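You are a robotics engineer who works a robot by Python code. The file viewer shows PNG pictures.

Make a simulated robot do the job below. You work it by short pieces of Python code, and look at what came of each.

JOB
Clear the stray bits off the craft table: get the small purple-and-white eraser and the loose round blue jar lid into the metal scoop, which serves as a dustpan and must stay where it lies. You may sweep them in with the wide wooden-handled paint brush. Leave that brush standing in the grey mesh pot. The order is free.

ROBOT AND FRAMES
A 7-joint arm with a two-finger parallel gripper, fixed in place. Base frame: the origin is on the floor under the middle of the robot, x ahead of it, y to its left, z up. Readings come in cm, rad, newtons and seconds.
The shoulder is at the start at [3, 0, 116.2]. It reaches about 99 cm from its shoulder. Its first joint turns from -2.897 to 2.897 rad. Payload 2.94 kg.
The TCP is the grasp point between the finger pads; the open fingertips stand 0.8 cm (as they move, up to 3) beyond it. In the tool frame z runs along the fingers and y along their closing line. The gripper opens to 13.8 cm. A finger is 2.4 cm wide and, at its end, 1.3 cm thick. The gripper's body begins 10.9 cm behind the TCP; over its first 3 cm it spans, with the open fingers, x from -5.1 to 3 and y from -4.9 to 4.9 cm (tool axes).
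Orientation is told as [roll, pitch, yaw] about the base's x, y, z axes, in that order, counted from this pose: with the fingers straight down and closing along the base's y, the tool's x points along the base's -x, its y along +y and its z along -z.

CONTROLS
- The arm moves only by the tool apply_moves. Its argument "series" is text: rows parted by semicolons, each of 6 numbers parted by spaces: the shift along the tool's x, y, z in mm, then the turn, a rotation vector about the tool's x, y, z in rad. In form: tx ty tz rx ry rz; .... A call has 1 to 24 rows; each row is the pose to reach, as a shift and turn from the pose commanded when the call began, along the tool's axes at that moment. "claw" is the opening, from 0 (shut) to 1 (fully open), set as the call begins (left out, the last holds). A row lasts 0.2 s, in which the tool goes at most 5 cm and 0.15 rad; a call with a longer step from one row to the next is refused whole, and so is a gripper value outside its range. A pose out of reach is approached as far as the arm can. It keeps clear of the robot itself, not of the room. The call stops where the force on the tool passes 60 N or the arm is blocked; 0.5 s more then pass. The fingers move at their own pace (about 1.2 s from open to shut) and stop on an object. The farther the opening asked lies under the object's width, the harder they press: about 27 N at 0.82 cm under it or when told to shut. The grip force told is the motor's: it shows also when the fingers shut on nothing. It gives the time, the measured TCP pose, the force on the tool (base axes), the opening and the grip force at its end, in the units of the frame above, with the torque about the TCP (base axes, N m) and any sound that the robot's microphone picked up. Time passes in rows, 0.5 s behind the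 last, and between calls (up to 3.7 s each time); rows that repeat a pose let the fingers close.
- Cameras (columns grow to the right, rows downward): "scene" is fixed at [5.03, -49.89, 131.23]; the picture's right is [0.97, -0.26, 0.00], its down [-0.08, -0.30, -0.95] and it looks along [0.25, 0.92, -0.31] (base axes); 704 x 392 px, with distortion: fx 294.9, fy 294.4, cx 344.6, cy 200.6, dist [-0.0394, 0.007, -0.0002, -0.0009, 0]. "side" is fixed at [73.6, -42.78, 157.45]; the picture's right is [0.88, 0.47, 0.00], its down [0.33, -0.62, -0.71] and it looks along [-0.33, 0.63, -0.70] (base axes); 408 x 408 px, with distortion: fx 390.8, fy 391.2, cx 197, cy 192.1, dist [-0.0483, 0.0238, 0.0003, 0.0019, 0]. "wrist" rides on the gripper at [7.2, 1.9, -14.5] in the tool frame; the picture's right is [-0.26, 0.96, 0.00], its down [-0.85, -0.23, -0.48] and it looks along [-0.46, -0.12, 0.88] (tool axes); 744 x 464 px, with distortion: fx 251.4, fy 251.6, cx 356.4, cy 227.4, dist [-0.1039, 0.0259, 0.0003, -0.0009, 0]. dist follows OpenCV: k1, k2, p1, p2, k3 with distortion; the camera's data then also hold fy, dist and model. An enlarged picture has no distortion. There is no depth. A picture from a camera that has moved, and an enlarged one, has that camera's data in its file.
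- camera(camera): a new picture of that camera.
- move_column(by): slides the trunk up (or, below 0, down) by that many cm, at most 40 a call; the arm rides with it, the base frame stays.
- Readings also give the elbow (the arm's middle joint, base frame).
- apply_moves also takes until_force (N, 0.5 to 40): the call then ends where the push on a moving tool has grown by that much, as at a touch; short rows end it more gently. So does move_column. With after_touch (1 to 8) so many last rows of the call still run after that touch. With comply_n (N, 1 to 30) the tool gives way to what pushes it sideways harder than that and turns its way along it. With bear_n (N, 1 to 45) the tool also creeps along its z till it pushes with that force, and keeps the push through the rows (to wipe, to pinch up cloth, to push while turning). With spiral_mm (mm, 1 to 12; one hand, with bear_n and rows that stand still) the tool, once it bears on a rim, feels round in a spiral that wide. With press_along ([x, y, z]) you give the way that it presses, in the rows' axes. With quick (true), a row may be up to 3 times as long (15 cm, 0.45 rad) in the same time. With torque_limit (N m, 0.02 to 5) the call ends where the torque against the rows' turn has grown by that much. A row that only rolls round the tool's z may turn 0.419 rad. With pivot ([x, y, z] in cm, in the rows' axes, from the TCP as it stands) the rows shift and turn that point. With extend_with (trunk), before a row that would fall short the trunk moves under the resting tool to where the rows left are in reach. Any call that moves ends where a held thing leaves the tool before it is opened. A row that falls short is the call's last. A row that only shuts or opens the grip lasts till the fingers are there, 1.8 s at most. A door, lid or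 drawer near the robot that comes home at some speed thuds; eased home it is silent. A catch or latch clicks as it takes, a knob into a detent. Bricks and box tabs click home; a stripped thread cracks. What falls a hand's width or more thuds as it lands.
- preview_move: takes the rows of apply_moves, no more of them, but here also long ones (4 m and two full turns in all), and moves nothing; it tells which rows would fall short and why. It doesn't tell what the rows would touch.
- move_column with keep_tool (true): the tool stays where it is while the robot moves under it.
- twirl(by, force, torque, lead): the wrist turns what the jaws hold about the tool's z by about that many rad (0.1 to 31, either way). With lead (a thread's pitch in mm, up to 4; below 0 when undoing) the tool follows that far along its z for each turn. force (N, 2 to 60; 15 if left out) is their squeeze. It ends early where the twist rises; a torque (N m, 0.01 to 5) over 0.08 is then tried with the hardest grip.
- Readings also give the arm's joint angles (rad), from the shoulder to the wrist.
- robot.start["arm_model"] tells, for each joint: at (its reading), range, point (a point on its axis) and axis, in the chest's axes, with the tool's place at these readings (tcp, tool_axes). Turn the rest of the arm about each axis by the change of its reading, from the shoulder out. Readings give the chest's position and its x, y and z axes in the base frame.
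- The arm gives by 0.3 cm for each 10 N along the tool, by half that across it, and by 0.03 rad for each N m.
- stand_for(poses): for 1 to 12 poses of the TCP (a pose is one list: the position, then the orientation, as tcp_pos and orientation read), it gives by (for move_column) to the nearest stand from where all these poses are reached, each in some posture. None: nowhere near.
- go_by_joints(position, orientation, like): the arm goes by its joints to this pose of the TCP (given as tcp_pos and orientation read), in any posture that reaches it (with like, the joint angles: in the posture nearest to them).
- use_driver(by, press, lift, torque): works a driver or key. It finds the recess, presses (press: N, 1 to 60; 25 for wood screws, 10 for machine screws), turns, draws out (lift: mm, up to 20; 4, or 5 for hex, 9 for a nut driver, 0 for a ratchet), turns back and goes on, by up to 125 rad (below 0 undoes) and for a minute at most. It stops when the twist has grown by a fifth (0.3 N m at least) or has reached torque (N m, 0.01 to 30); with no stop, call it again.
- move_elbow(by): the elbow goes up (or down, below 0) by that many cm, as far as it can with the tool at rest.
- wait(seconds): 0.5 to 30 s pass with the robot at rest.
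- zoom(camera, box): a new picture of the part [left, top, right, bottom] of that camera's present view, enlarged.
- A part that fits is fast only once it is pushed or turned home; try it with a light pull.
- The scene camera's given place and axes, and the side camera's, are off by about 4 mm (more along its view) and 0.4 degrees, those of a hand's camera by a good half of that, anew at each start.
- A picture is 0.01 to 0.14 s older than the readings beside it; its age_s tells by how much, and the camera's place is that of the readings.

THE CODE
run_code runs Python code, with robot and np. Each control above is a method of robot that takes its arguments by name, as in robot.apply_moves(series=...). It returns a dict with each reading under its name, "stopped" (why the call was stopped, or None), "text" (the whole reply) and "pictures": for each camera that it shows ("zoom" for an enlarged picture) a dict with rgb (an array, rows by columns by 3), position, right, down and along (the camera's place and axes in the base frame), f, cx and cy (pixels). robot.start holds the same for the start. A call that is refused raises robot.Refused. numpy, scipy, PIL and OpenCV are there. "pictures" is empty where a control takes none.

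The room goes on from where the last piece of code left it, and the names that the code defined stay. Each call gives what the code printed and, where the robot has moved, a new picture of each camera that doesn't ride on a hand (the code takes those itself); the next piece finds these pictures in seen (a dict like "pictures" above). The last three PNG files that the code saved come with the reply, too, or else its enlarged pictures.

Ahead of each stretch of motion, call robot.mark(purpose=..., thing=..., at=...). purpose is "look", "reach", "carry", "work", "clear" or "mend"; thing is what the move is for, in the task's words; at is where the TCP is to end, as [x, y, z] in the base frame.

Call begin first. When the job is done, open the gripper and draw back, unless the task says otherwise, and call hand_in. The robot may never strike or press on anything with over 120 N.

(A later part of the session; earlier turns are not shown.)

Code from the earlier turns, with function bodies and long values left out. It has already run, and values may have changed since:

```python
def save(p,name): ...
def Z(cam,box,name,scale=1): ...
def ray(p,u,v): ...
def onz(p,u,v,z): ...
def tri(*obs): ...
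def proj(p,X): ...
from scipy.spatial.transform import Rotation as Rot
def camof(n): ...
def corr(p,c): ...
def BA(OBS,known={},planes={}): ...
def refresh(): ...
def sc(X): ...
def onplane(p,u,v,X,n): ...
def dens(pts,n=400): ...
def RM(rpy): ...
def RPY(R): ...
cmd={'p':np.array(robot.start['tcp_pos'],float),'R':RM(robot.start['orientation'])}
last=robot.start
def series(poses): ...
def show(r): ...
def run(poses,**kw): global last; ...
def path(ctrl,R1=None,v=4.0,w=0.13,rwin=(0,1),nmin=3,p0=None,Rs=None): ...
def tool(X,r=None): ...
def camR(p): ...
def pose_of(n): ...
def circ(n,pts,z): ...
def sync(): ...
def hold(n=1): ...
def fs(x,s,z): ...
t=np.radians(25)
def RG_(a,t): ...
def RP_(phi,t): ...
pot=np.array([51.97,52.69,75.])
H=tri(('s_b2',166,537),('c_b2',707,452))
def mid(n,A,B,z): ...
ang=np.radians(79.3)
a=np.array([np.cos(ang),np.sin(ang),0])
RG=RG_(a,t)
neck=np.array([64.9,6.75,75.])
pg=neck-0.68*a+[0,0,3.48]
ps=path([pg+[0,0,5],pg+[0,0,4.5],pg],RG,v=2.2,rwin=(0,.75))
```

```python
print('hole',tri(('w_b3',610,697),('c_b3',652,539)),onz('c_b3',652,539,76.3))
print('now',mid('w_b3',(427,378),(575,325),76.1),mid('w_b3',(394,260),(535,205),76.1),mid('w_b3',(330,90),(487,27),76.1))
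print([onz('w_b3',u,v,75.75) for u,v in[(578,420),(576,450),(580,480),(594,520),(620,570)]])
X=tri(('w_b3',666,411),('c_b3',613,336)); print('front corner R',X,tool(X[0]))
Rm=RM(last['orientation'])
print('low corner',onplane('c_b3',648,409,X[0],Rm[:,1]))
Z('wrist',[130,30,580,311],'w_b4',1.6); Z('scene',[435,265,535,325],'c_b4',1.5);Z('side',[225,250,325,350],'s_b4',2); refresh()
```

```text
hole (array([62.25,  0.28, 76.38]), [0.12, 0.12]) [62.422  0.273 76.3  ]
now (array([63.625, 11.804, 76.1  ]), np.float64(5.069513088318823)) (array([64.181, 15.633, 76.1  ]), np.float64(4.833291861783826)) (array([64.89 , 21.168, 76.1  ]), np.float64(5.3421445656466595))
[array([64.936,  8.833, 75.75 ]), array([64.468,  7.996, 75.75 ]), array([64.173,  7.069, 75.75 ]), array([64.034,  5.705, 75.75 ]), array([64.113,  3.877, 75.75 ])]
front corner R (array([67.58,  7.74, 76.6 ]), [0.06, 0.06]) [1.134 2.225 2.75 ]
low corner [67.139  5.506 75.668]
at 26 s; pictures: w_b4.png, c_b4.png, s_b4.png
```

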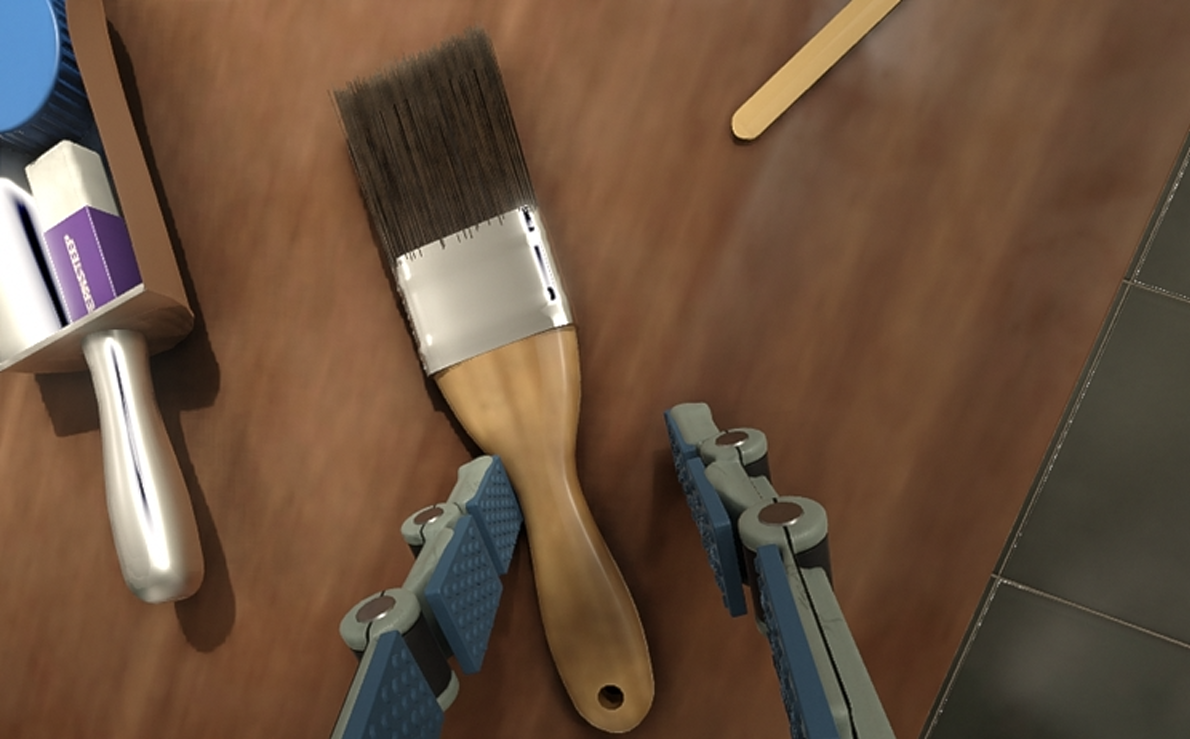

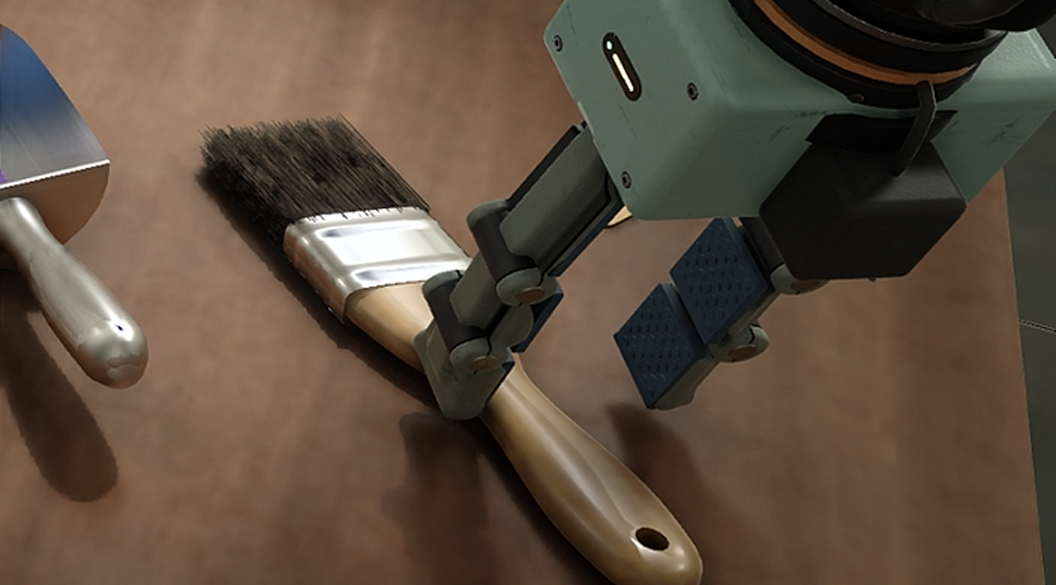

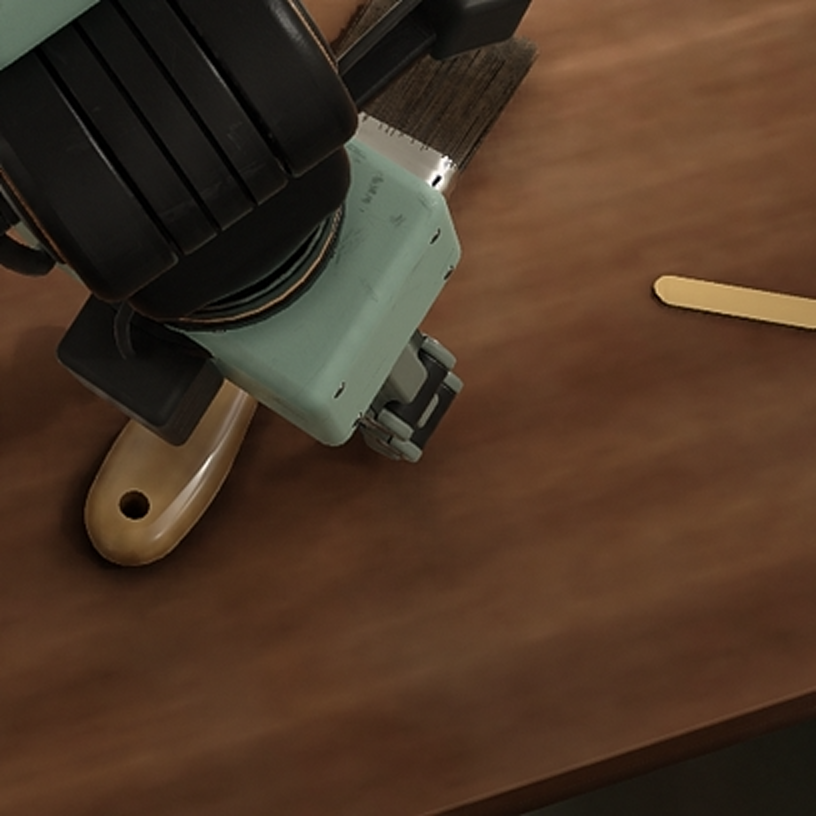

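```python
H=tri(('s_b4',134,505),('c_b4',652,539)); print(H)
ang=np.radians(83.0); a=np.array([np.cos(ang),np.sin(ang),0]); RG=RG_(a,t)
neck=np.array([63.18,7.3,75.]); pg=neck-0.6*a+[0,0,3.22]
robot.mark(purpose='reach',thing='wide wooden-handled paint brush',at=list(pg))
r=run(path([pg+[0,0,.3],pg],RG,v=1.5))
Z('wrist',[130,30,580,311],'w_b5',1.6); Z('scene',[435,265,535,325],'c_b5',1.5);Z('side',[225,250,325,350],'s_b5',2); refresh()
print(pose_of('w_b5'))
```

```text
(array([62.39,  0.23, 76.33]), [0.02, 0.02])
time: 27.1
tcp_pos: [63.04, 6.74, 78.17]
orientation: [0.002, 0.438, -1.693]
ft_force: [0.2, 0.0, 0.8]
ft_torque: [0.02, 0.01, 0.03]
grip_width: 5.23
finger_force: 0.1
joint angles: [0.077, 1.145, -0.003, 1.314, 0.653, 0.775, 1.119]
elbow: [37.16, -2.66, 128.08]
joints allow a turn about the tool's z of: [2.094, -5.061]
trunk travel left (down, up): [-38.2, 7.1]
chest position: [-0.07, 0.02, 116.22]
chest axes: [[1.0, 0.0, 0.0], [0.0, 1.0, 0.0], [0.0, 0.0, 1.0]]
{'tcp_pos': array([63.096,  6.668, 78.213]), 'orientation': array([-0.004,  0.436, -1.697])}
at 27 s; pictures: scene, side, w_b5.png, c_b5.png, s_b5.png
```

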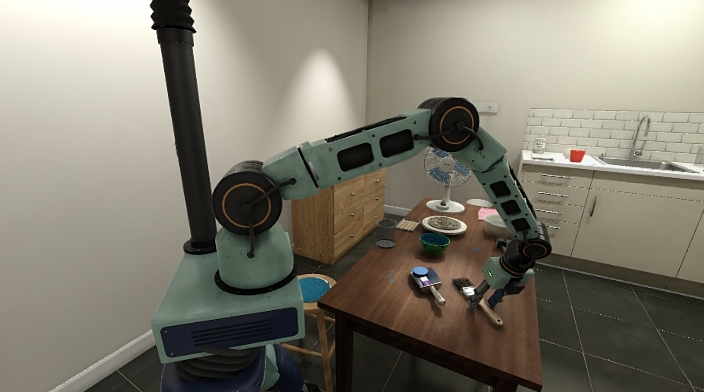

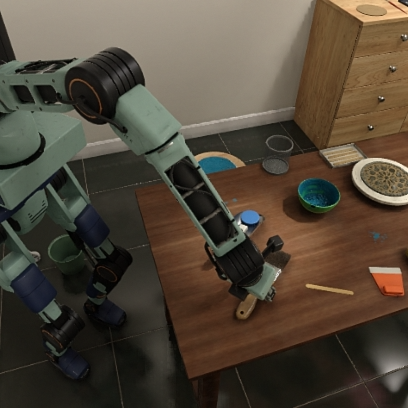

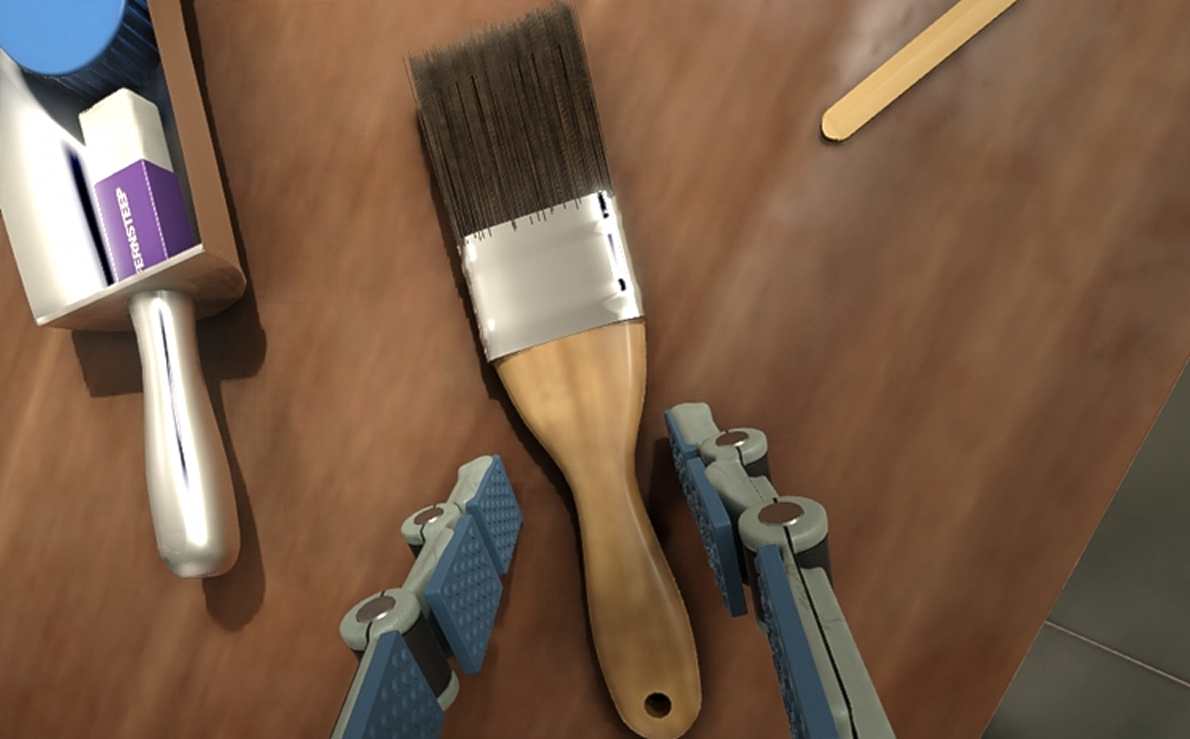

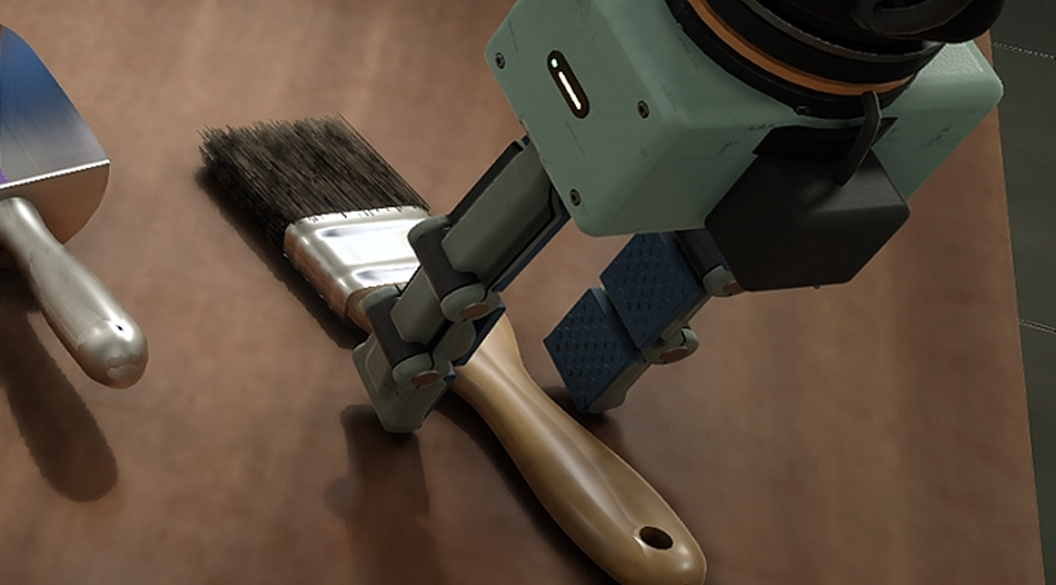

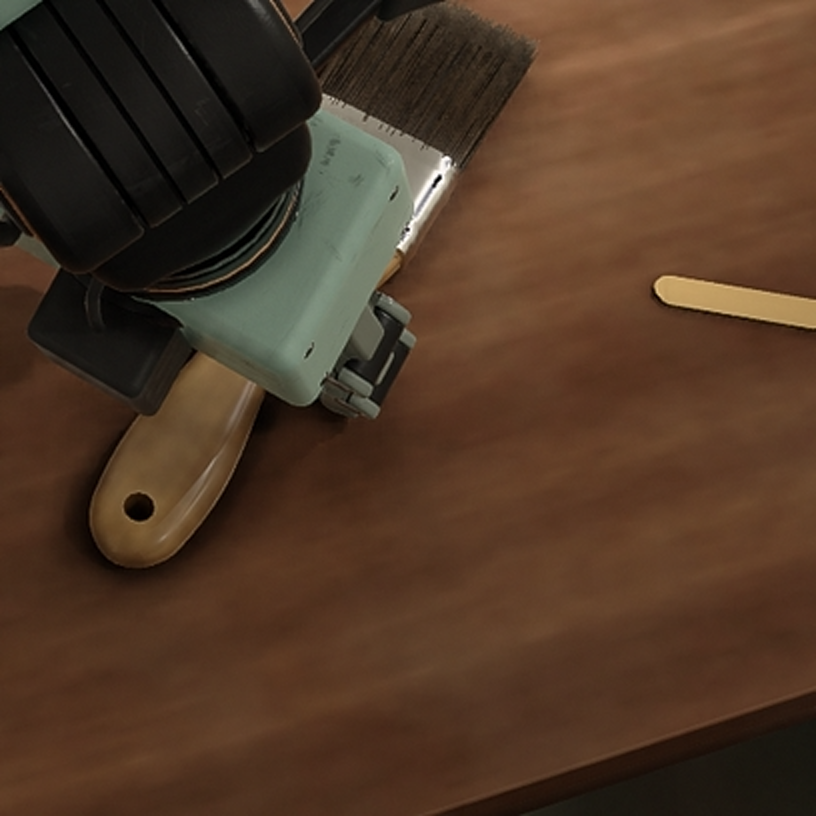

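```python
r=run(hold(1),claw=0.0)
Z('wrist',[130,10,580,291],'w_b6',1.6); Z('scene',[435,265,535,325],'c_b6',1.5); Z('side',[248,125,308,185],'s_pot2',2); refresh()
am=robot.start['arm_model']; CH=np.array([-0.07,0.02,116.25])
def fk(q):
    R=np.eye(3);tt=np.zeros(3);pts=[];axs=[]
    for i in range(7):
        p0=np.array(am['point'][i]);ax=np.array(am['axis'][i]);pts.append(R@p0+tt+CH);axs.append(R@ax)
        Ri=Rot.from_rotvec(ax/np.linalg.norm(ax)*(q[i]-am['at'][i])).as_matrix(); tt=tt+R@(p0-Ri@p0);R=R@Ri
    return R@np.array(am['tcp'])+tt+CH,R@np.array(am['tool_axes']).T,np.array(pts),np.array(axs)
def track(q,poses):
    q=np.array(q,float);out=[]
    for p,R in poses:
        for _ in range(20):
            x,Rx,pts,axs=fk(q); e=np.r_[(p-x)/30,Rot.from_matrix(R@Rx.T).as_rotvec()]
            J=np.r_[np.cross(axs,x-pts).T/30,axs.T]; q=q+J.T@np.linalg.solve(J@J.T+1e-4*np.eye(6),e)*.7
        out.append(np.r_[q,np.linalg.norm(e)])
    return np.array(out)
tipT=RG.T@(np.array([64.9,21.2,75.75])-pg); endT=RG.T@(np.array([62.3,-1.4,75.75])-pg); print(tipT,endT)
for phi in (-10,10,30):
    RP=RP_(np.radians(phi),t); tgt=pot+[0,0,12.5]-RP@tipT; p=cmd['p']
    ps=path([p+[0,0,16],p+[-3,10,27],tgt+[0,-3,5],tgt],RP,v=4.2,w=0.14,rwin=(.06,.98))
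    print(phi,len(ps),tgt); print(np.c_[track(last['joint angles'],ps),[x+R@tipT for x,R in ps]].round(2)[::2])
```

```text
time: 28.1
tcp_pos: [63.15, 6.77, 78.64]
orientation: [0.003, 0.439, -1.691]
ft_force: [0.0, -1.0, 6.5]
mean force: [-0.28, -0.55, 3.2]
ft_torque: [0.05, 0.01, 0.04]
grip_width: 2.2
finger_force: 26.5
joint angles: [0.08, 1.141, -0.002, 1.314, 0.654, 0.778, 1.117]
elbow: [37.04, -2.99, 128.21]
joints allow a turn about the tool's z of: [2.094, -5.061]
trunk travel left (down, up): [-38.2, 7.1]
chest position: [-0.14, 0.05, 116.2]
chest axes: [[1.0, 0.0, 0.0007], [0.0, 1.0, 0.0001], [-0.0007, -0.0001, 1.0]]
[12.194  0.013  8.411] [-8.423  0.187 -1.203]
-10 21 [ 49.535  53.106 102.106]
[[ 0.07  1.12 -0.01  1.33  0.65  0.79  1.13  0.   64.89 21.23 77.1 ]
 [ 0.03  0.97 -0.03  1.41  0.62  0.83  1.18  0.   64.31 22.35 83.43]
 [-0.14  0.77 -0.1   1.54  0.5   0.76  1.25  0.   61.77 25.86 88.37]
 [-0.39  0.64 -0.2   1.64  0.32  0.66  1.35  0.   59.04 29.39 89.97]
 [-0.67  0.59 -0.34  1.7   0.09  0.58  1.51  0.   56.91 32.18 90.17]
 [-0.98  0.6  -0.51  1.72 -0.14  0.54  1.67  0.   55.38 34.5  89.91]
 [-1.25  0.67 -0.67  1.72 -0.34  0.53  1.81  0.   54.42 36.69 89.63]
 [-1.47  0.78 -0.79  1.69 -0.49  0.55  1.89  0.   53.89 39.24 89.55]
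 [-1.61  0.93 -0.85  1.6  -0.6   0.61  1.93  0.   53.52 43.14 89.69]
 [-1.65  1.08 -0.83  1.4  -0.63  0.74  1.89  0.   52.6  49.33 89.22]
 [-1.62  1.15 -0.78  1.25 -0.6   0.82  1.87  0.   51.97 52.69 87.5 ]]
10 22 [ 49.54   52.248 102.106]
[[ 0.07  1.12 -0.01  1.33  0.65  0.79  1.13  0.   64.89 21.23 77.12]
 [ 0.03  0.96 -0.03  1.41  0.62  0.82  1.17  0.   64.23 22.38 83.54]
 [-0.11  0.76 -0.07  1.57  0.52  0.73  1.17  0.   61.41 25.83 88.53]
 [-0.3   0.62 -0.12  1.69  0.38  0.59  1.2   0.   58.62 29.03 90.2 ]
 [-0.53  0.54 -0.23  1.78  0.2   0.45  1.27  0.   56.41 31.6  90.52]
 [-0.83  0.51 -0.41  1.85 -0.02  0.34  1.39  0.   54.82 33.75 90.31]
 [-1.17  0.56 -0.66  1.9  -0.21  0.24  1.52  0.   53.84 35.73 89.96]
 [-1.48  0.69 -0.91  1.93 -0.32  0.14  1.59  0.   53.4  37.91 89.72]
 [-1.71  0.88 -1.08  1.93 -0.36  0.06  1.62  0.   53.31 40.84 89.7 ]
 [-1.85  1.08 -1.17  1.85 -0.38  0.05  1.63  0.   53.08 45.88 89.69]
 [-1.87  1.19 -1.14  1.7  -0.37  0.14  1.64  0.   52.12 51.68 88.39]]
30 23 [ 49.838  51.444 102.106]
[[ 0.07  1.12 -0.01  1.33  0.65  0.79  1.13  0.   64.89 21.23 77.14]
 [ 0.04  0.96 -0.03  1.42  0.62  0.82  1.16  0.   64.12 22.44 83.7 ]
 [-0.07  0.75 -0.03  1.59  0.54  0.7   1.09  0.   61.09 25.78 88.74]
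 [-0.19  0.62 -0.03  1.72  0.45  0.54  1.03  0.   58.22 28.71 90.51]
 [-0.32  0.52 -0.05  1.84  0.34  0.37  0.99  0.   55.91 31.08 90.96]
 [-0.51  0.46 -0.13  1.93  0.2   0.2   0.99  0.   54.22 33.06 90.81]
 [-0.78  0.45 -0.33  2.01  0.07  0.04  1.    0.   53.18 34.87 90.43]
 [-1.09  0.49 -0.56  2.07  0.03 -0.12  0.93  0.   52.72 36.78 90.06]
 [-1.33  0.57 -0.73  2.1   0.04 -0.27  0.82  0.   52.74 39.18 89.84]
 [-1.5   0.68 -0.83  2.09  0.07 -0.4   0.7   0.   52.97 42.78 89.81]
 [-1.64  0.84 -0.89  1.99  0.14 -0.43  0.62  0.   52.57 49.21 89.27]
 [-1.67  0.94 -0.89  1.9   0.22 -0.39  0.62  0.   51.97 52.69 87.5 ]]
at 28 s; pictures: scene, side, w_b6.png, c_b6.png, s_pot2.png
```

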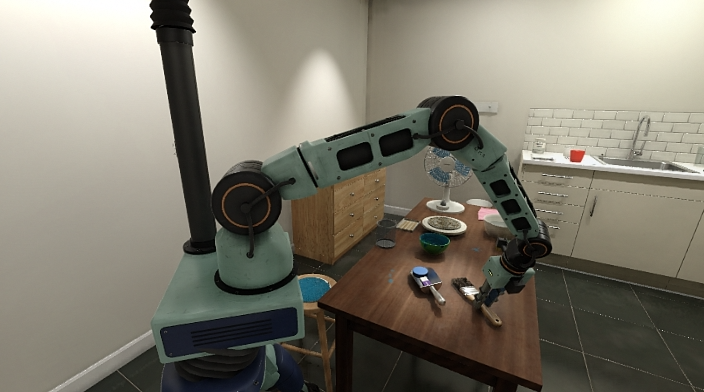

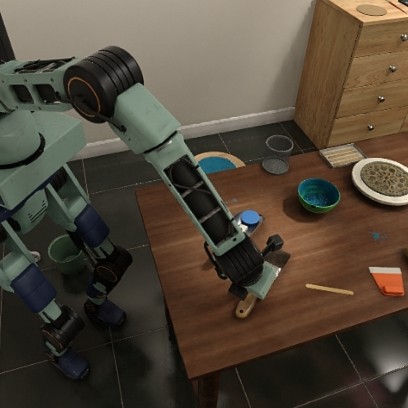

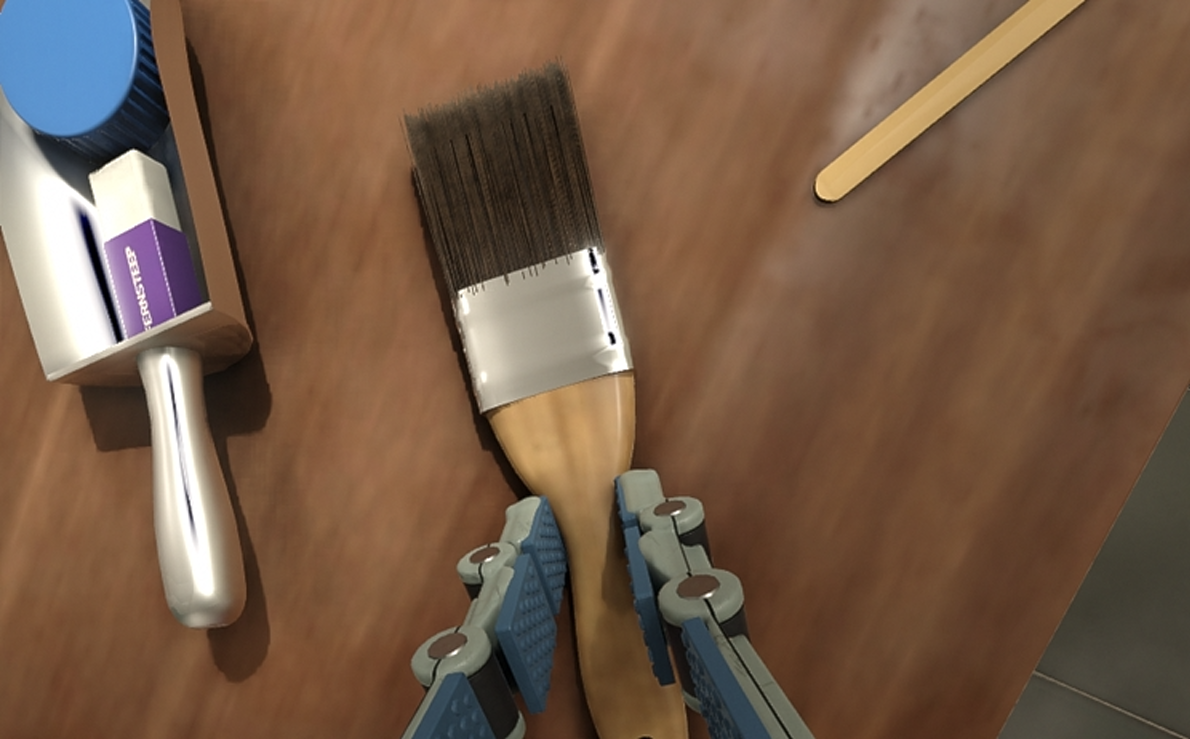

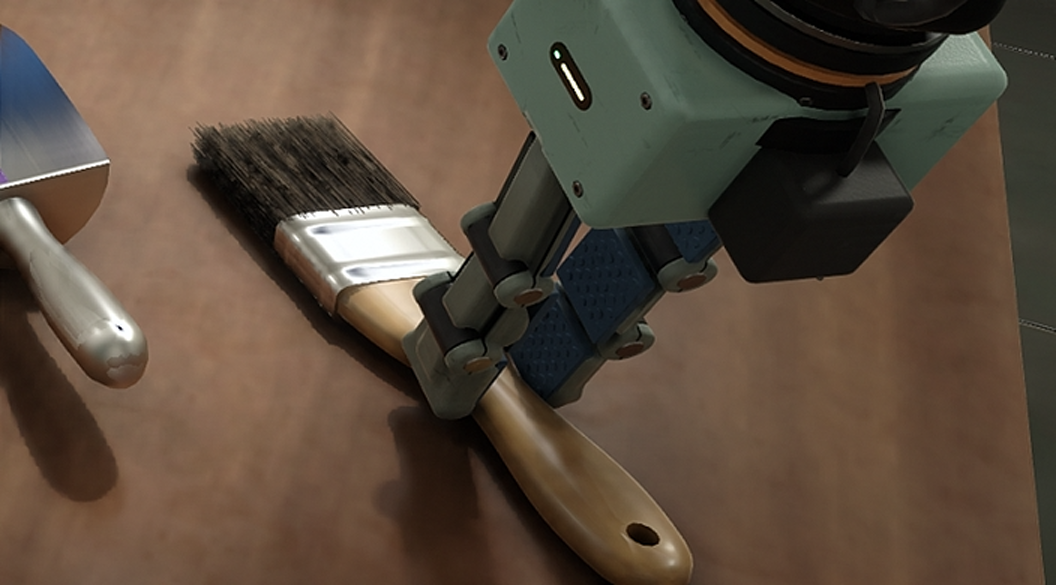

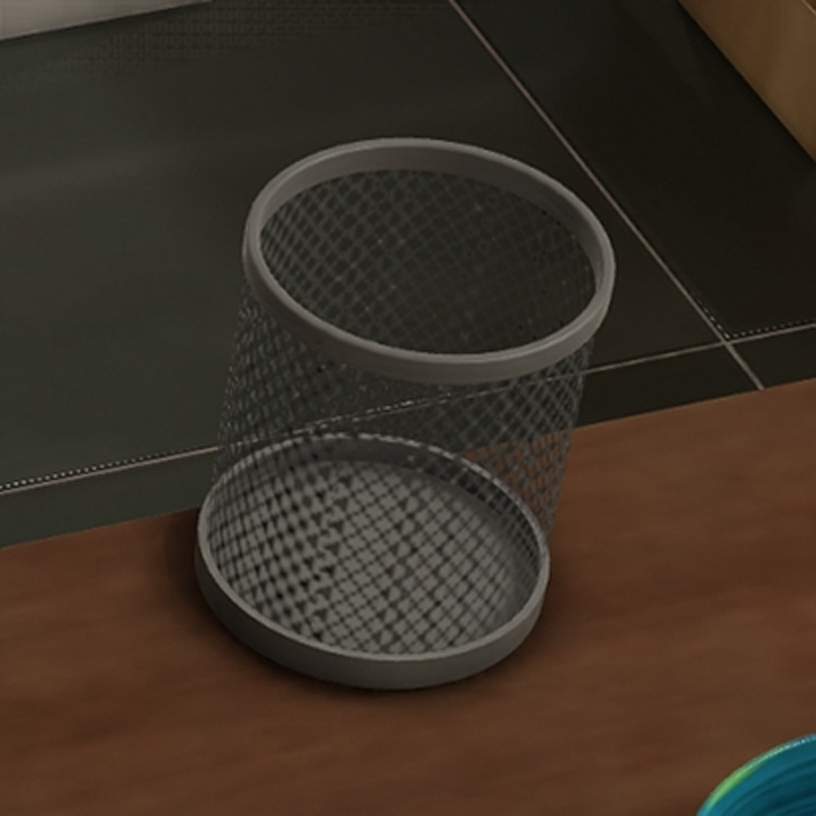

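```python
RP=RP_(np.radians(-10),t)
robot.mark(purpose='carry',thing='wide wooden-handled paint brush',at=list(pot+[0,0,0.4]-RP@tipT))
p=cmd['p'].copy()
r=run([(p+[0,0,d],RG) for d in (0.8,2.2,4.0,5.5)])
Z('wrist',[130,10,580,291],'w_b7',1.6); Z('scene',[425,245,545,317],'c_b7',1.5); Z('side',[220,230,330,340],'s_b7',2); refresh()
```

```text
time: 29.4
tcp_pos: [63.17, 6.61, 83.8]
orientation: [0.0, 0.434, -1.693]
ft_force: [0.6, 0.3, -1.1]
ft_torque: [-0.06, 0.0, 0.05]
grip_width: 2.2
finger_force: 27.4
joint angles: [0.065, 1.03, -0.024, 1.365, 0.634, 0.834, 1.162]
elbow: [35.25, -2.24, 131.54]
joints allow a turn about the tool's z of: [2.094, -5.061]
trunk travel left (down, up): [-38.2, 7.1]
chest position: [0.07, 0.0, 116.19]
chest axes: [[1.0, 0.0, -0.0002], [0.0, 1.0, 0.0], [0.0002, 0.0, 1.0]]
at 29 s; pictures: scene, side, w_b7.png, c_b7.png, s_b7.png
```

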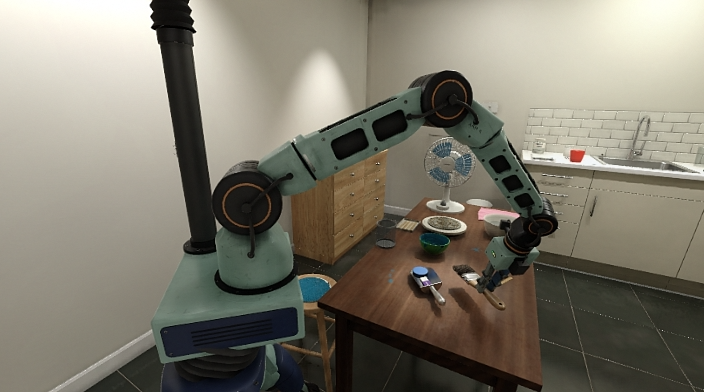

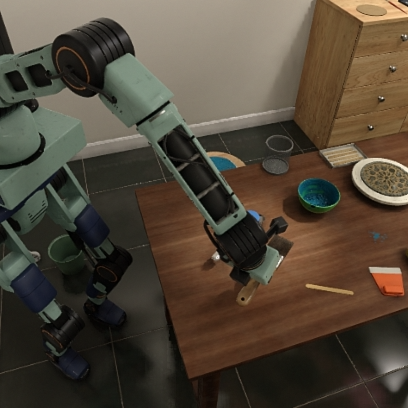

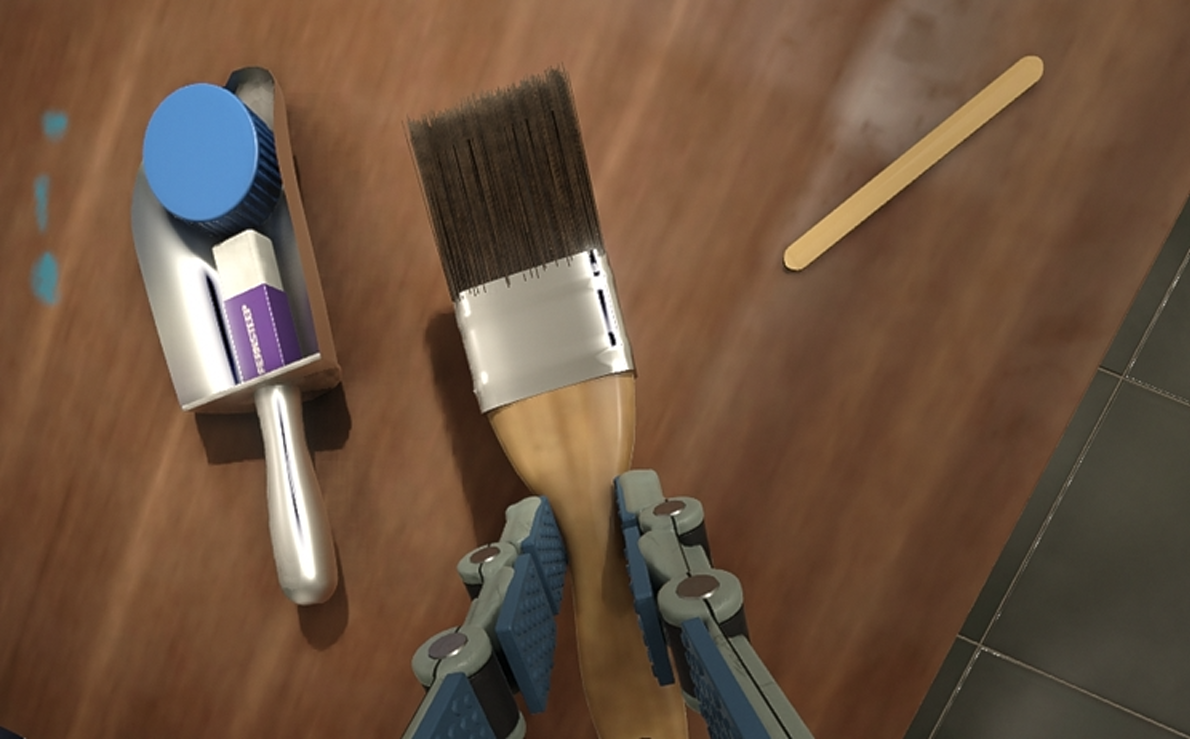

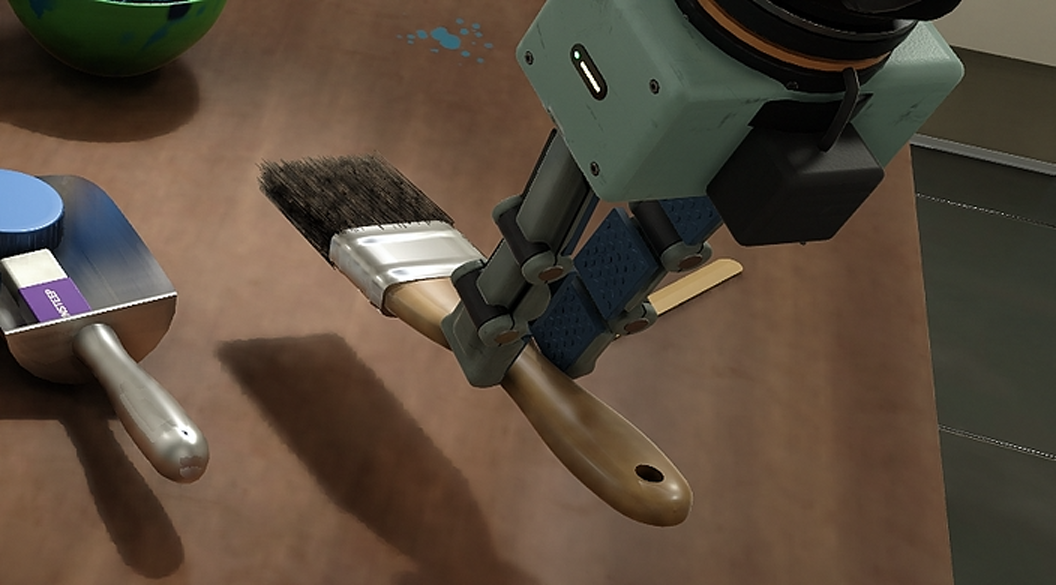

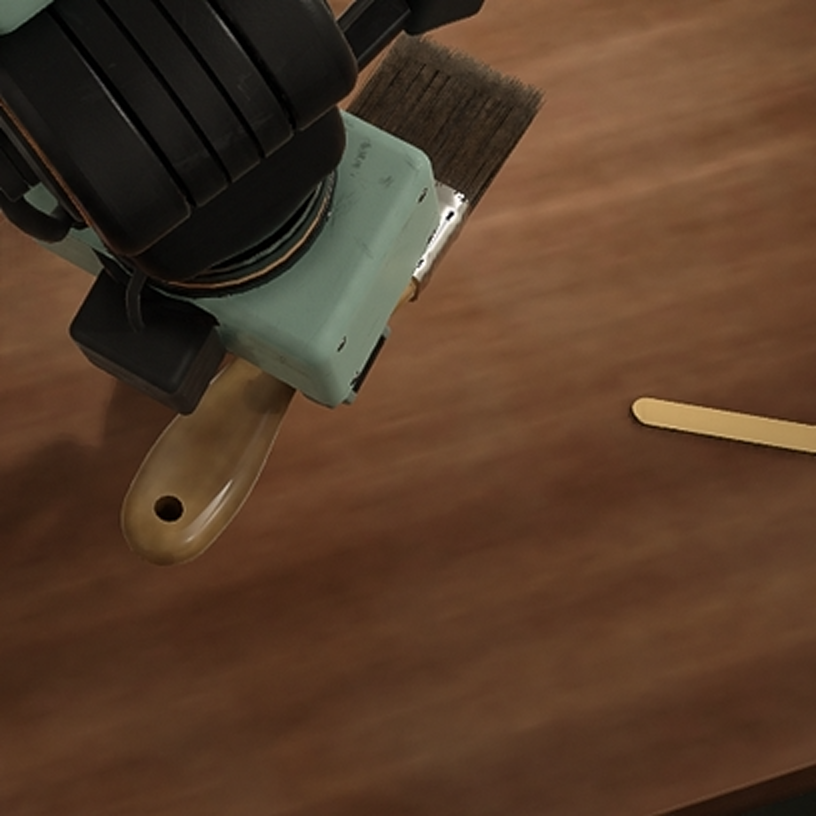

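```python
H=tri(('s_b7',169,509),('c_b7',649,473)); T1=tri(('s_b7',544,92),('c_b7',378,152),('w_b7',568,65)); T2=tri(('s_b7',402,33),('c_b7',258,163),('w_b7',404,120))
print(H,T1,T2)
tip=(T1[0]+T2[0])/2-[0,0,.45]; tipT=RG.T@(tip-cmd['p']); print(tipT)
tgt=pot+[0,0,12.3]-RP@tipT; p=cmd['p']
ps=path([p+[0,0,10],p+[-3,10,21],tgt+[0,-3,5],tgt],RP,v=4.2,w=0.13,rwin=(.0,.98))
pv=robot.preview_move(series=series(ps))['text']; print(len(ps),pv); print(np.array([x+R@tipT for x,R in ps]).round(1))
if 'every row is in reach' in pv and np.linalg.norm(tipT-[12.1,0,8.7])<1.2:
    r=run(ps)
    Z('wrist',[130,10,580,291],'w_p1',1.6); Z('scene',[310,140,490,252],'c_p1',1.7); Z('side',[220,50,350,180],'s_p1',2.4); refresh()
```

```text
(array([62.18,  0.41, 81.71]), [0.03, 0.03]) (array([67.24, 20.82, 81.33]), [0.08, 0.06, 0.12]) (array([62.04, 21.49, 81.15]), [0.31, 0.02, 0.3])
[11.93  -0.239  8.796]
21 every row is in reach
[[64.6 21.2 82.1]
 [64.2 21.8 84.5]
 [63.2 23.4 87.3]
 [61.7 25.6 89.1]
 [60.3 27.5 89.8]
 [59.1 29.2 90.2]
 [58.  30.6 90.2]
 [57.  31.9 90.1]
 [56.2 33.1 90. ]
 [55.5 34.1 89.7]
 [55.  35.1 89.5]
 [54.5 36.1 89.4]
 [54.2 37.2 89.2]
 [54.  38.3 89.2]
 [53.8 39.6 89.2]
 [53.7 41.1 89.3]
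 [53.5 43.2 89.4]
 [53.2 46.  89.4]
 [52.6 49.3 89. ]
 [52.1 51.7 88.2]
 [52.  52.7 87.3]]
time: 34.0
tcp_pos: [49.34, 53.33, 101.76]
orientation: [0.002, -1.134, -0.18]
ft_force: [0.4, 0.3, -0.8]
ft_torque: [0.01, -0.01, 0.0]
grip_width: 2.2
finger_force: 27.1
joint angles: [-1.614, 1.159, -0.77, 1.23, -0.604, 0.836, 1.88]
elbow: [3.88, 33.88, 128.28]
joints allow a turn about the tool's z of: [1.92, -5.061]
trunk travel left (down, up): [-38.2, 7.1]
chest position: [0.05, 0.01, 116.19]
chest axes: [[1.0, 0.0, 0.0], [0.0, 1.0, -0.0001], [0.0, 0.0001, 1.0]]
at 34 s; pictures: scene, side, w_p1.png, c_p1.png, s_p1.png
```

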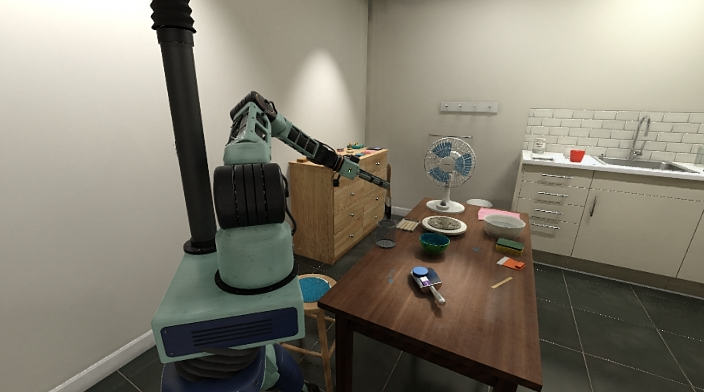

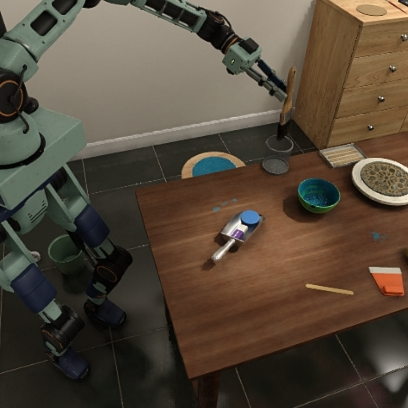

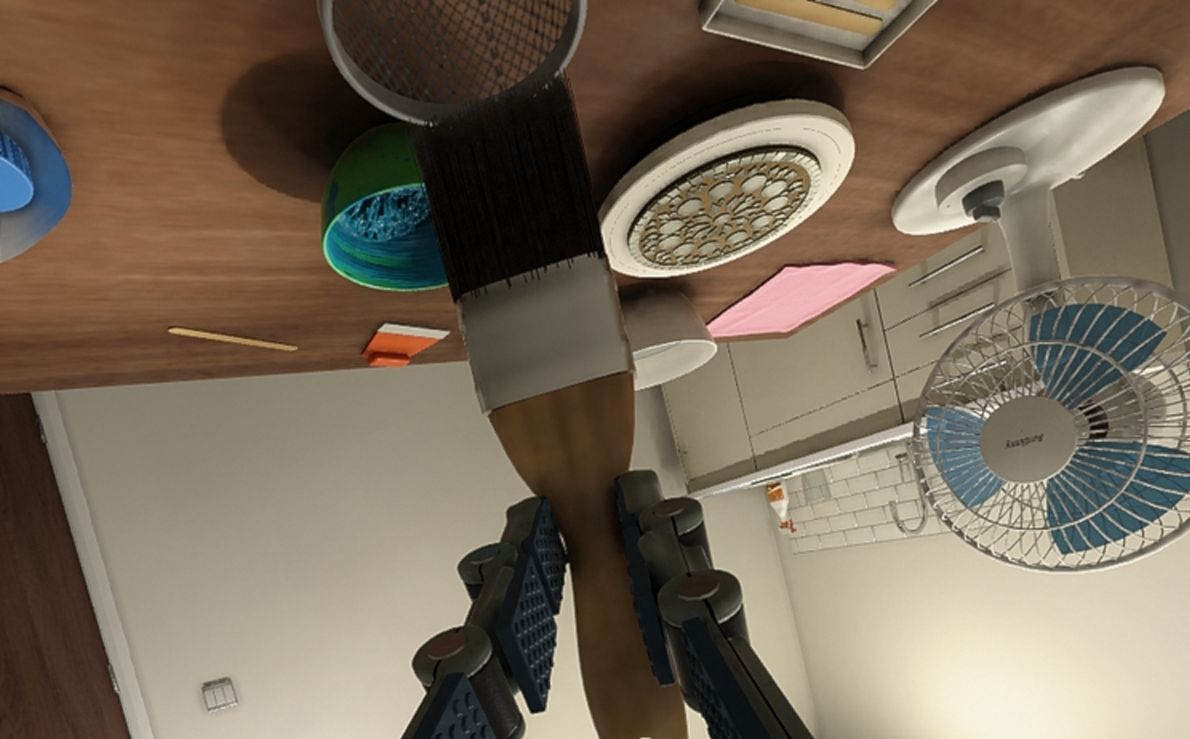

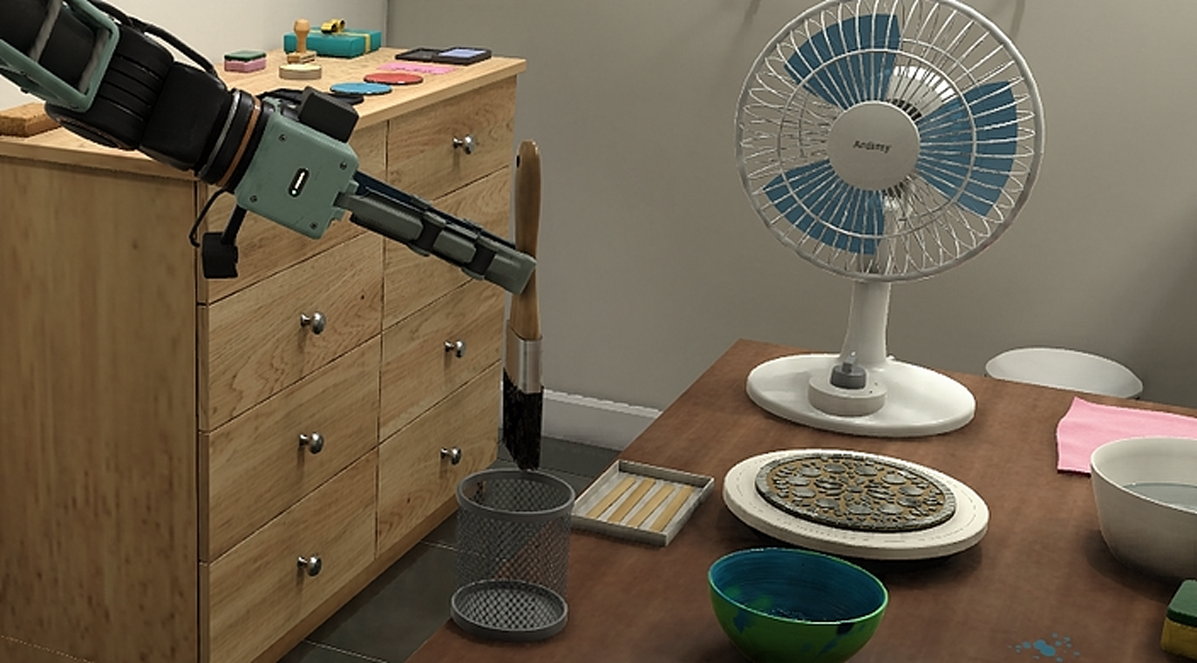

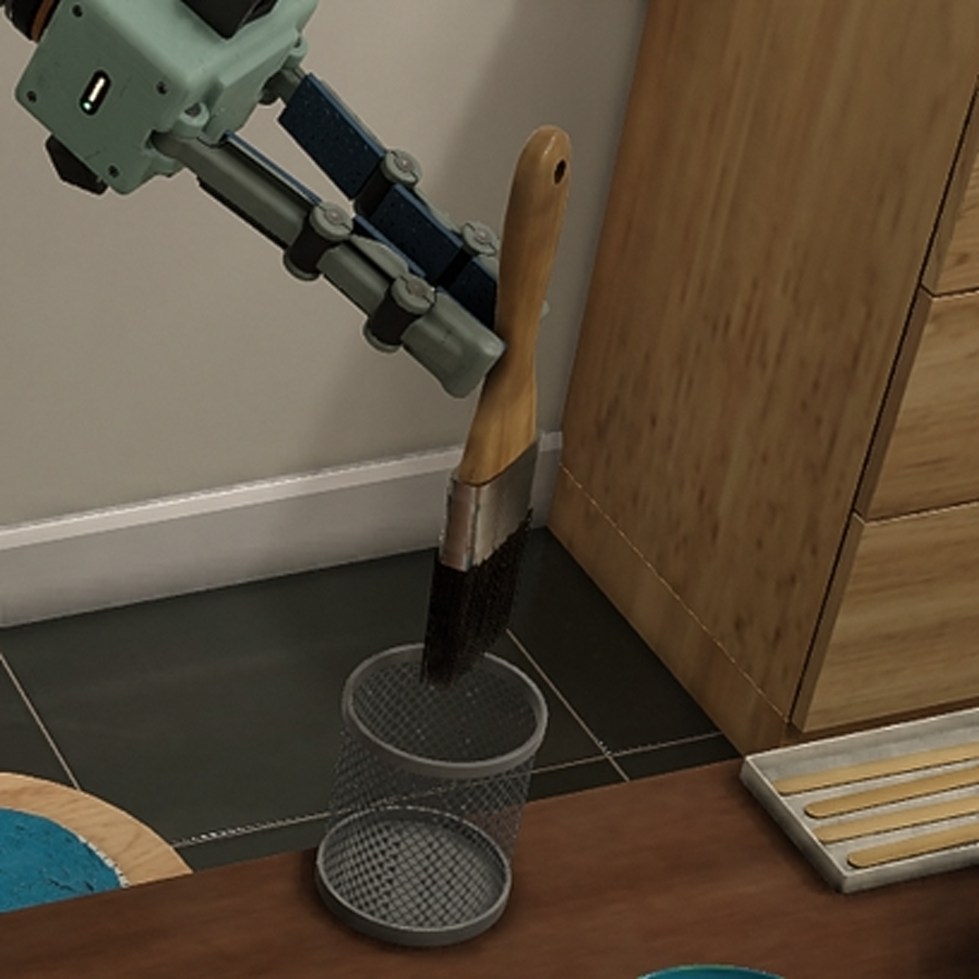

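```python
print('pot in wrist',circ('w_p1',[(319,10),(330,55),(360,95),(400,120),(586,10),(579,45),(566,68)],84.5))
A=tri(('w_p1',406,122),('s_p1',423,682),('c_p1',520,468));B=tri(('w_p1',567,67),('c_p1',503,440)); print(A,B)
print('top',tri(('s_p1',549,130),('c_p1',528,142)))
print('ferrule near edge',tri(('s_p1',465,484),('c_p1',532,341)),tri(('s_p1',454,568),('c_p1',532,392)))
h=np.array([np.cos(np.radians(-10)),np.sin(np.radians(-10)),0])
X=[onplane('w_p1',u,v,pot-0.6*h,h) for u,v in[(406,122),(567,67)]]; print(X,(X[0]+X[1])/2+0.6*h)
print(cmd['p'],pose_of('w_p1'))
```

```text
pot in wrist (array([52.21 , 52.515,  4.162]), np.float64(0.03883112818355006))
(array([51.3 , 50.41, 87.12]), [0.13, 0.15, 0.17]) (array([52.08, 55.55, 87.27]), [0.07, 0.07])
top (array([ 51.75,  53.15, 109.2 ]), [0.05, 0.05])
ferrule near edge (array([51.65, 50.53, 96.28]), [0.02, 0.02]) (array([51.82, 50.42, 92.67]), [0.06, 0.06])
[array([50.968, 50.462, 87.245]), array([51.869, 55.572, 87.34 ])] [52.009 52.913 87.293]
[ 49.126  53.435 101.83 ] {'tcp_pos': array([ 49.207,  53.584, 101.819]), 'orientation': array([ 0.004, -1.136, -0.187])}
at 34 s; pictures: none, as the robot has not moved
```

```python
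p=cmd['p'].copy(); off=np.array([0.0,-0.28,0])
ds=[0.8,2.2,4,6,8,9.5,10.5,11,11.3,11.5,11.7,11.85,12.0,12.15,12.3,12.45]
robot.mark(purpose='carry',thing='wide wooden-handled paint brush',at=list(p+off-[0,0,12]))
r=run([(p+off*min(1,d/2.2)-[0,0,d],RP) for d in ds],until_force=2.5)
Z('wrist',[130,0,580,281],'w_p2',1.6); Z('scene',[330,180,450,255],'c_p2',1.7); Z('side',[230,85,330,185],'s_p2',2.4); refresh()
```

```text
time: 39.9
tcp_pos: [49.24, 53.06, 90.25]
orientation: [0.005, -1.135, -0.183]
ft_force: [1.0, -0.9, -0.1]
ft_torque: [0.04, -0.08, 0.02]
grip_width: 2.2
finger_force: 26.7
joint angles: [-1.595, 1.384, -0.756, 1.155, -0.578, 0.784, 2.028]
elbow: [4.11, 35.97, 120.53]
joints allow a turn about the tool's z of: [1.745, -5.236]
trunk travel left (down, up): [-38.2, 7.2]
chest position: [0.05, -0.01, 116.19]
chest axes: [[1.0, 0.0, 0.0], [0.0, 1.0, 0.0001], [0.0, -0.0001, 1.0]]
stopped in row 13: the force on the tool changed by as much as was asked; the commanded pose now lies on the row's line, as far along as the tool got
at 40 s; pictures: scene, side, w_p2.png, c_p2.png, s_p2.png
```

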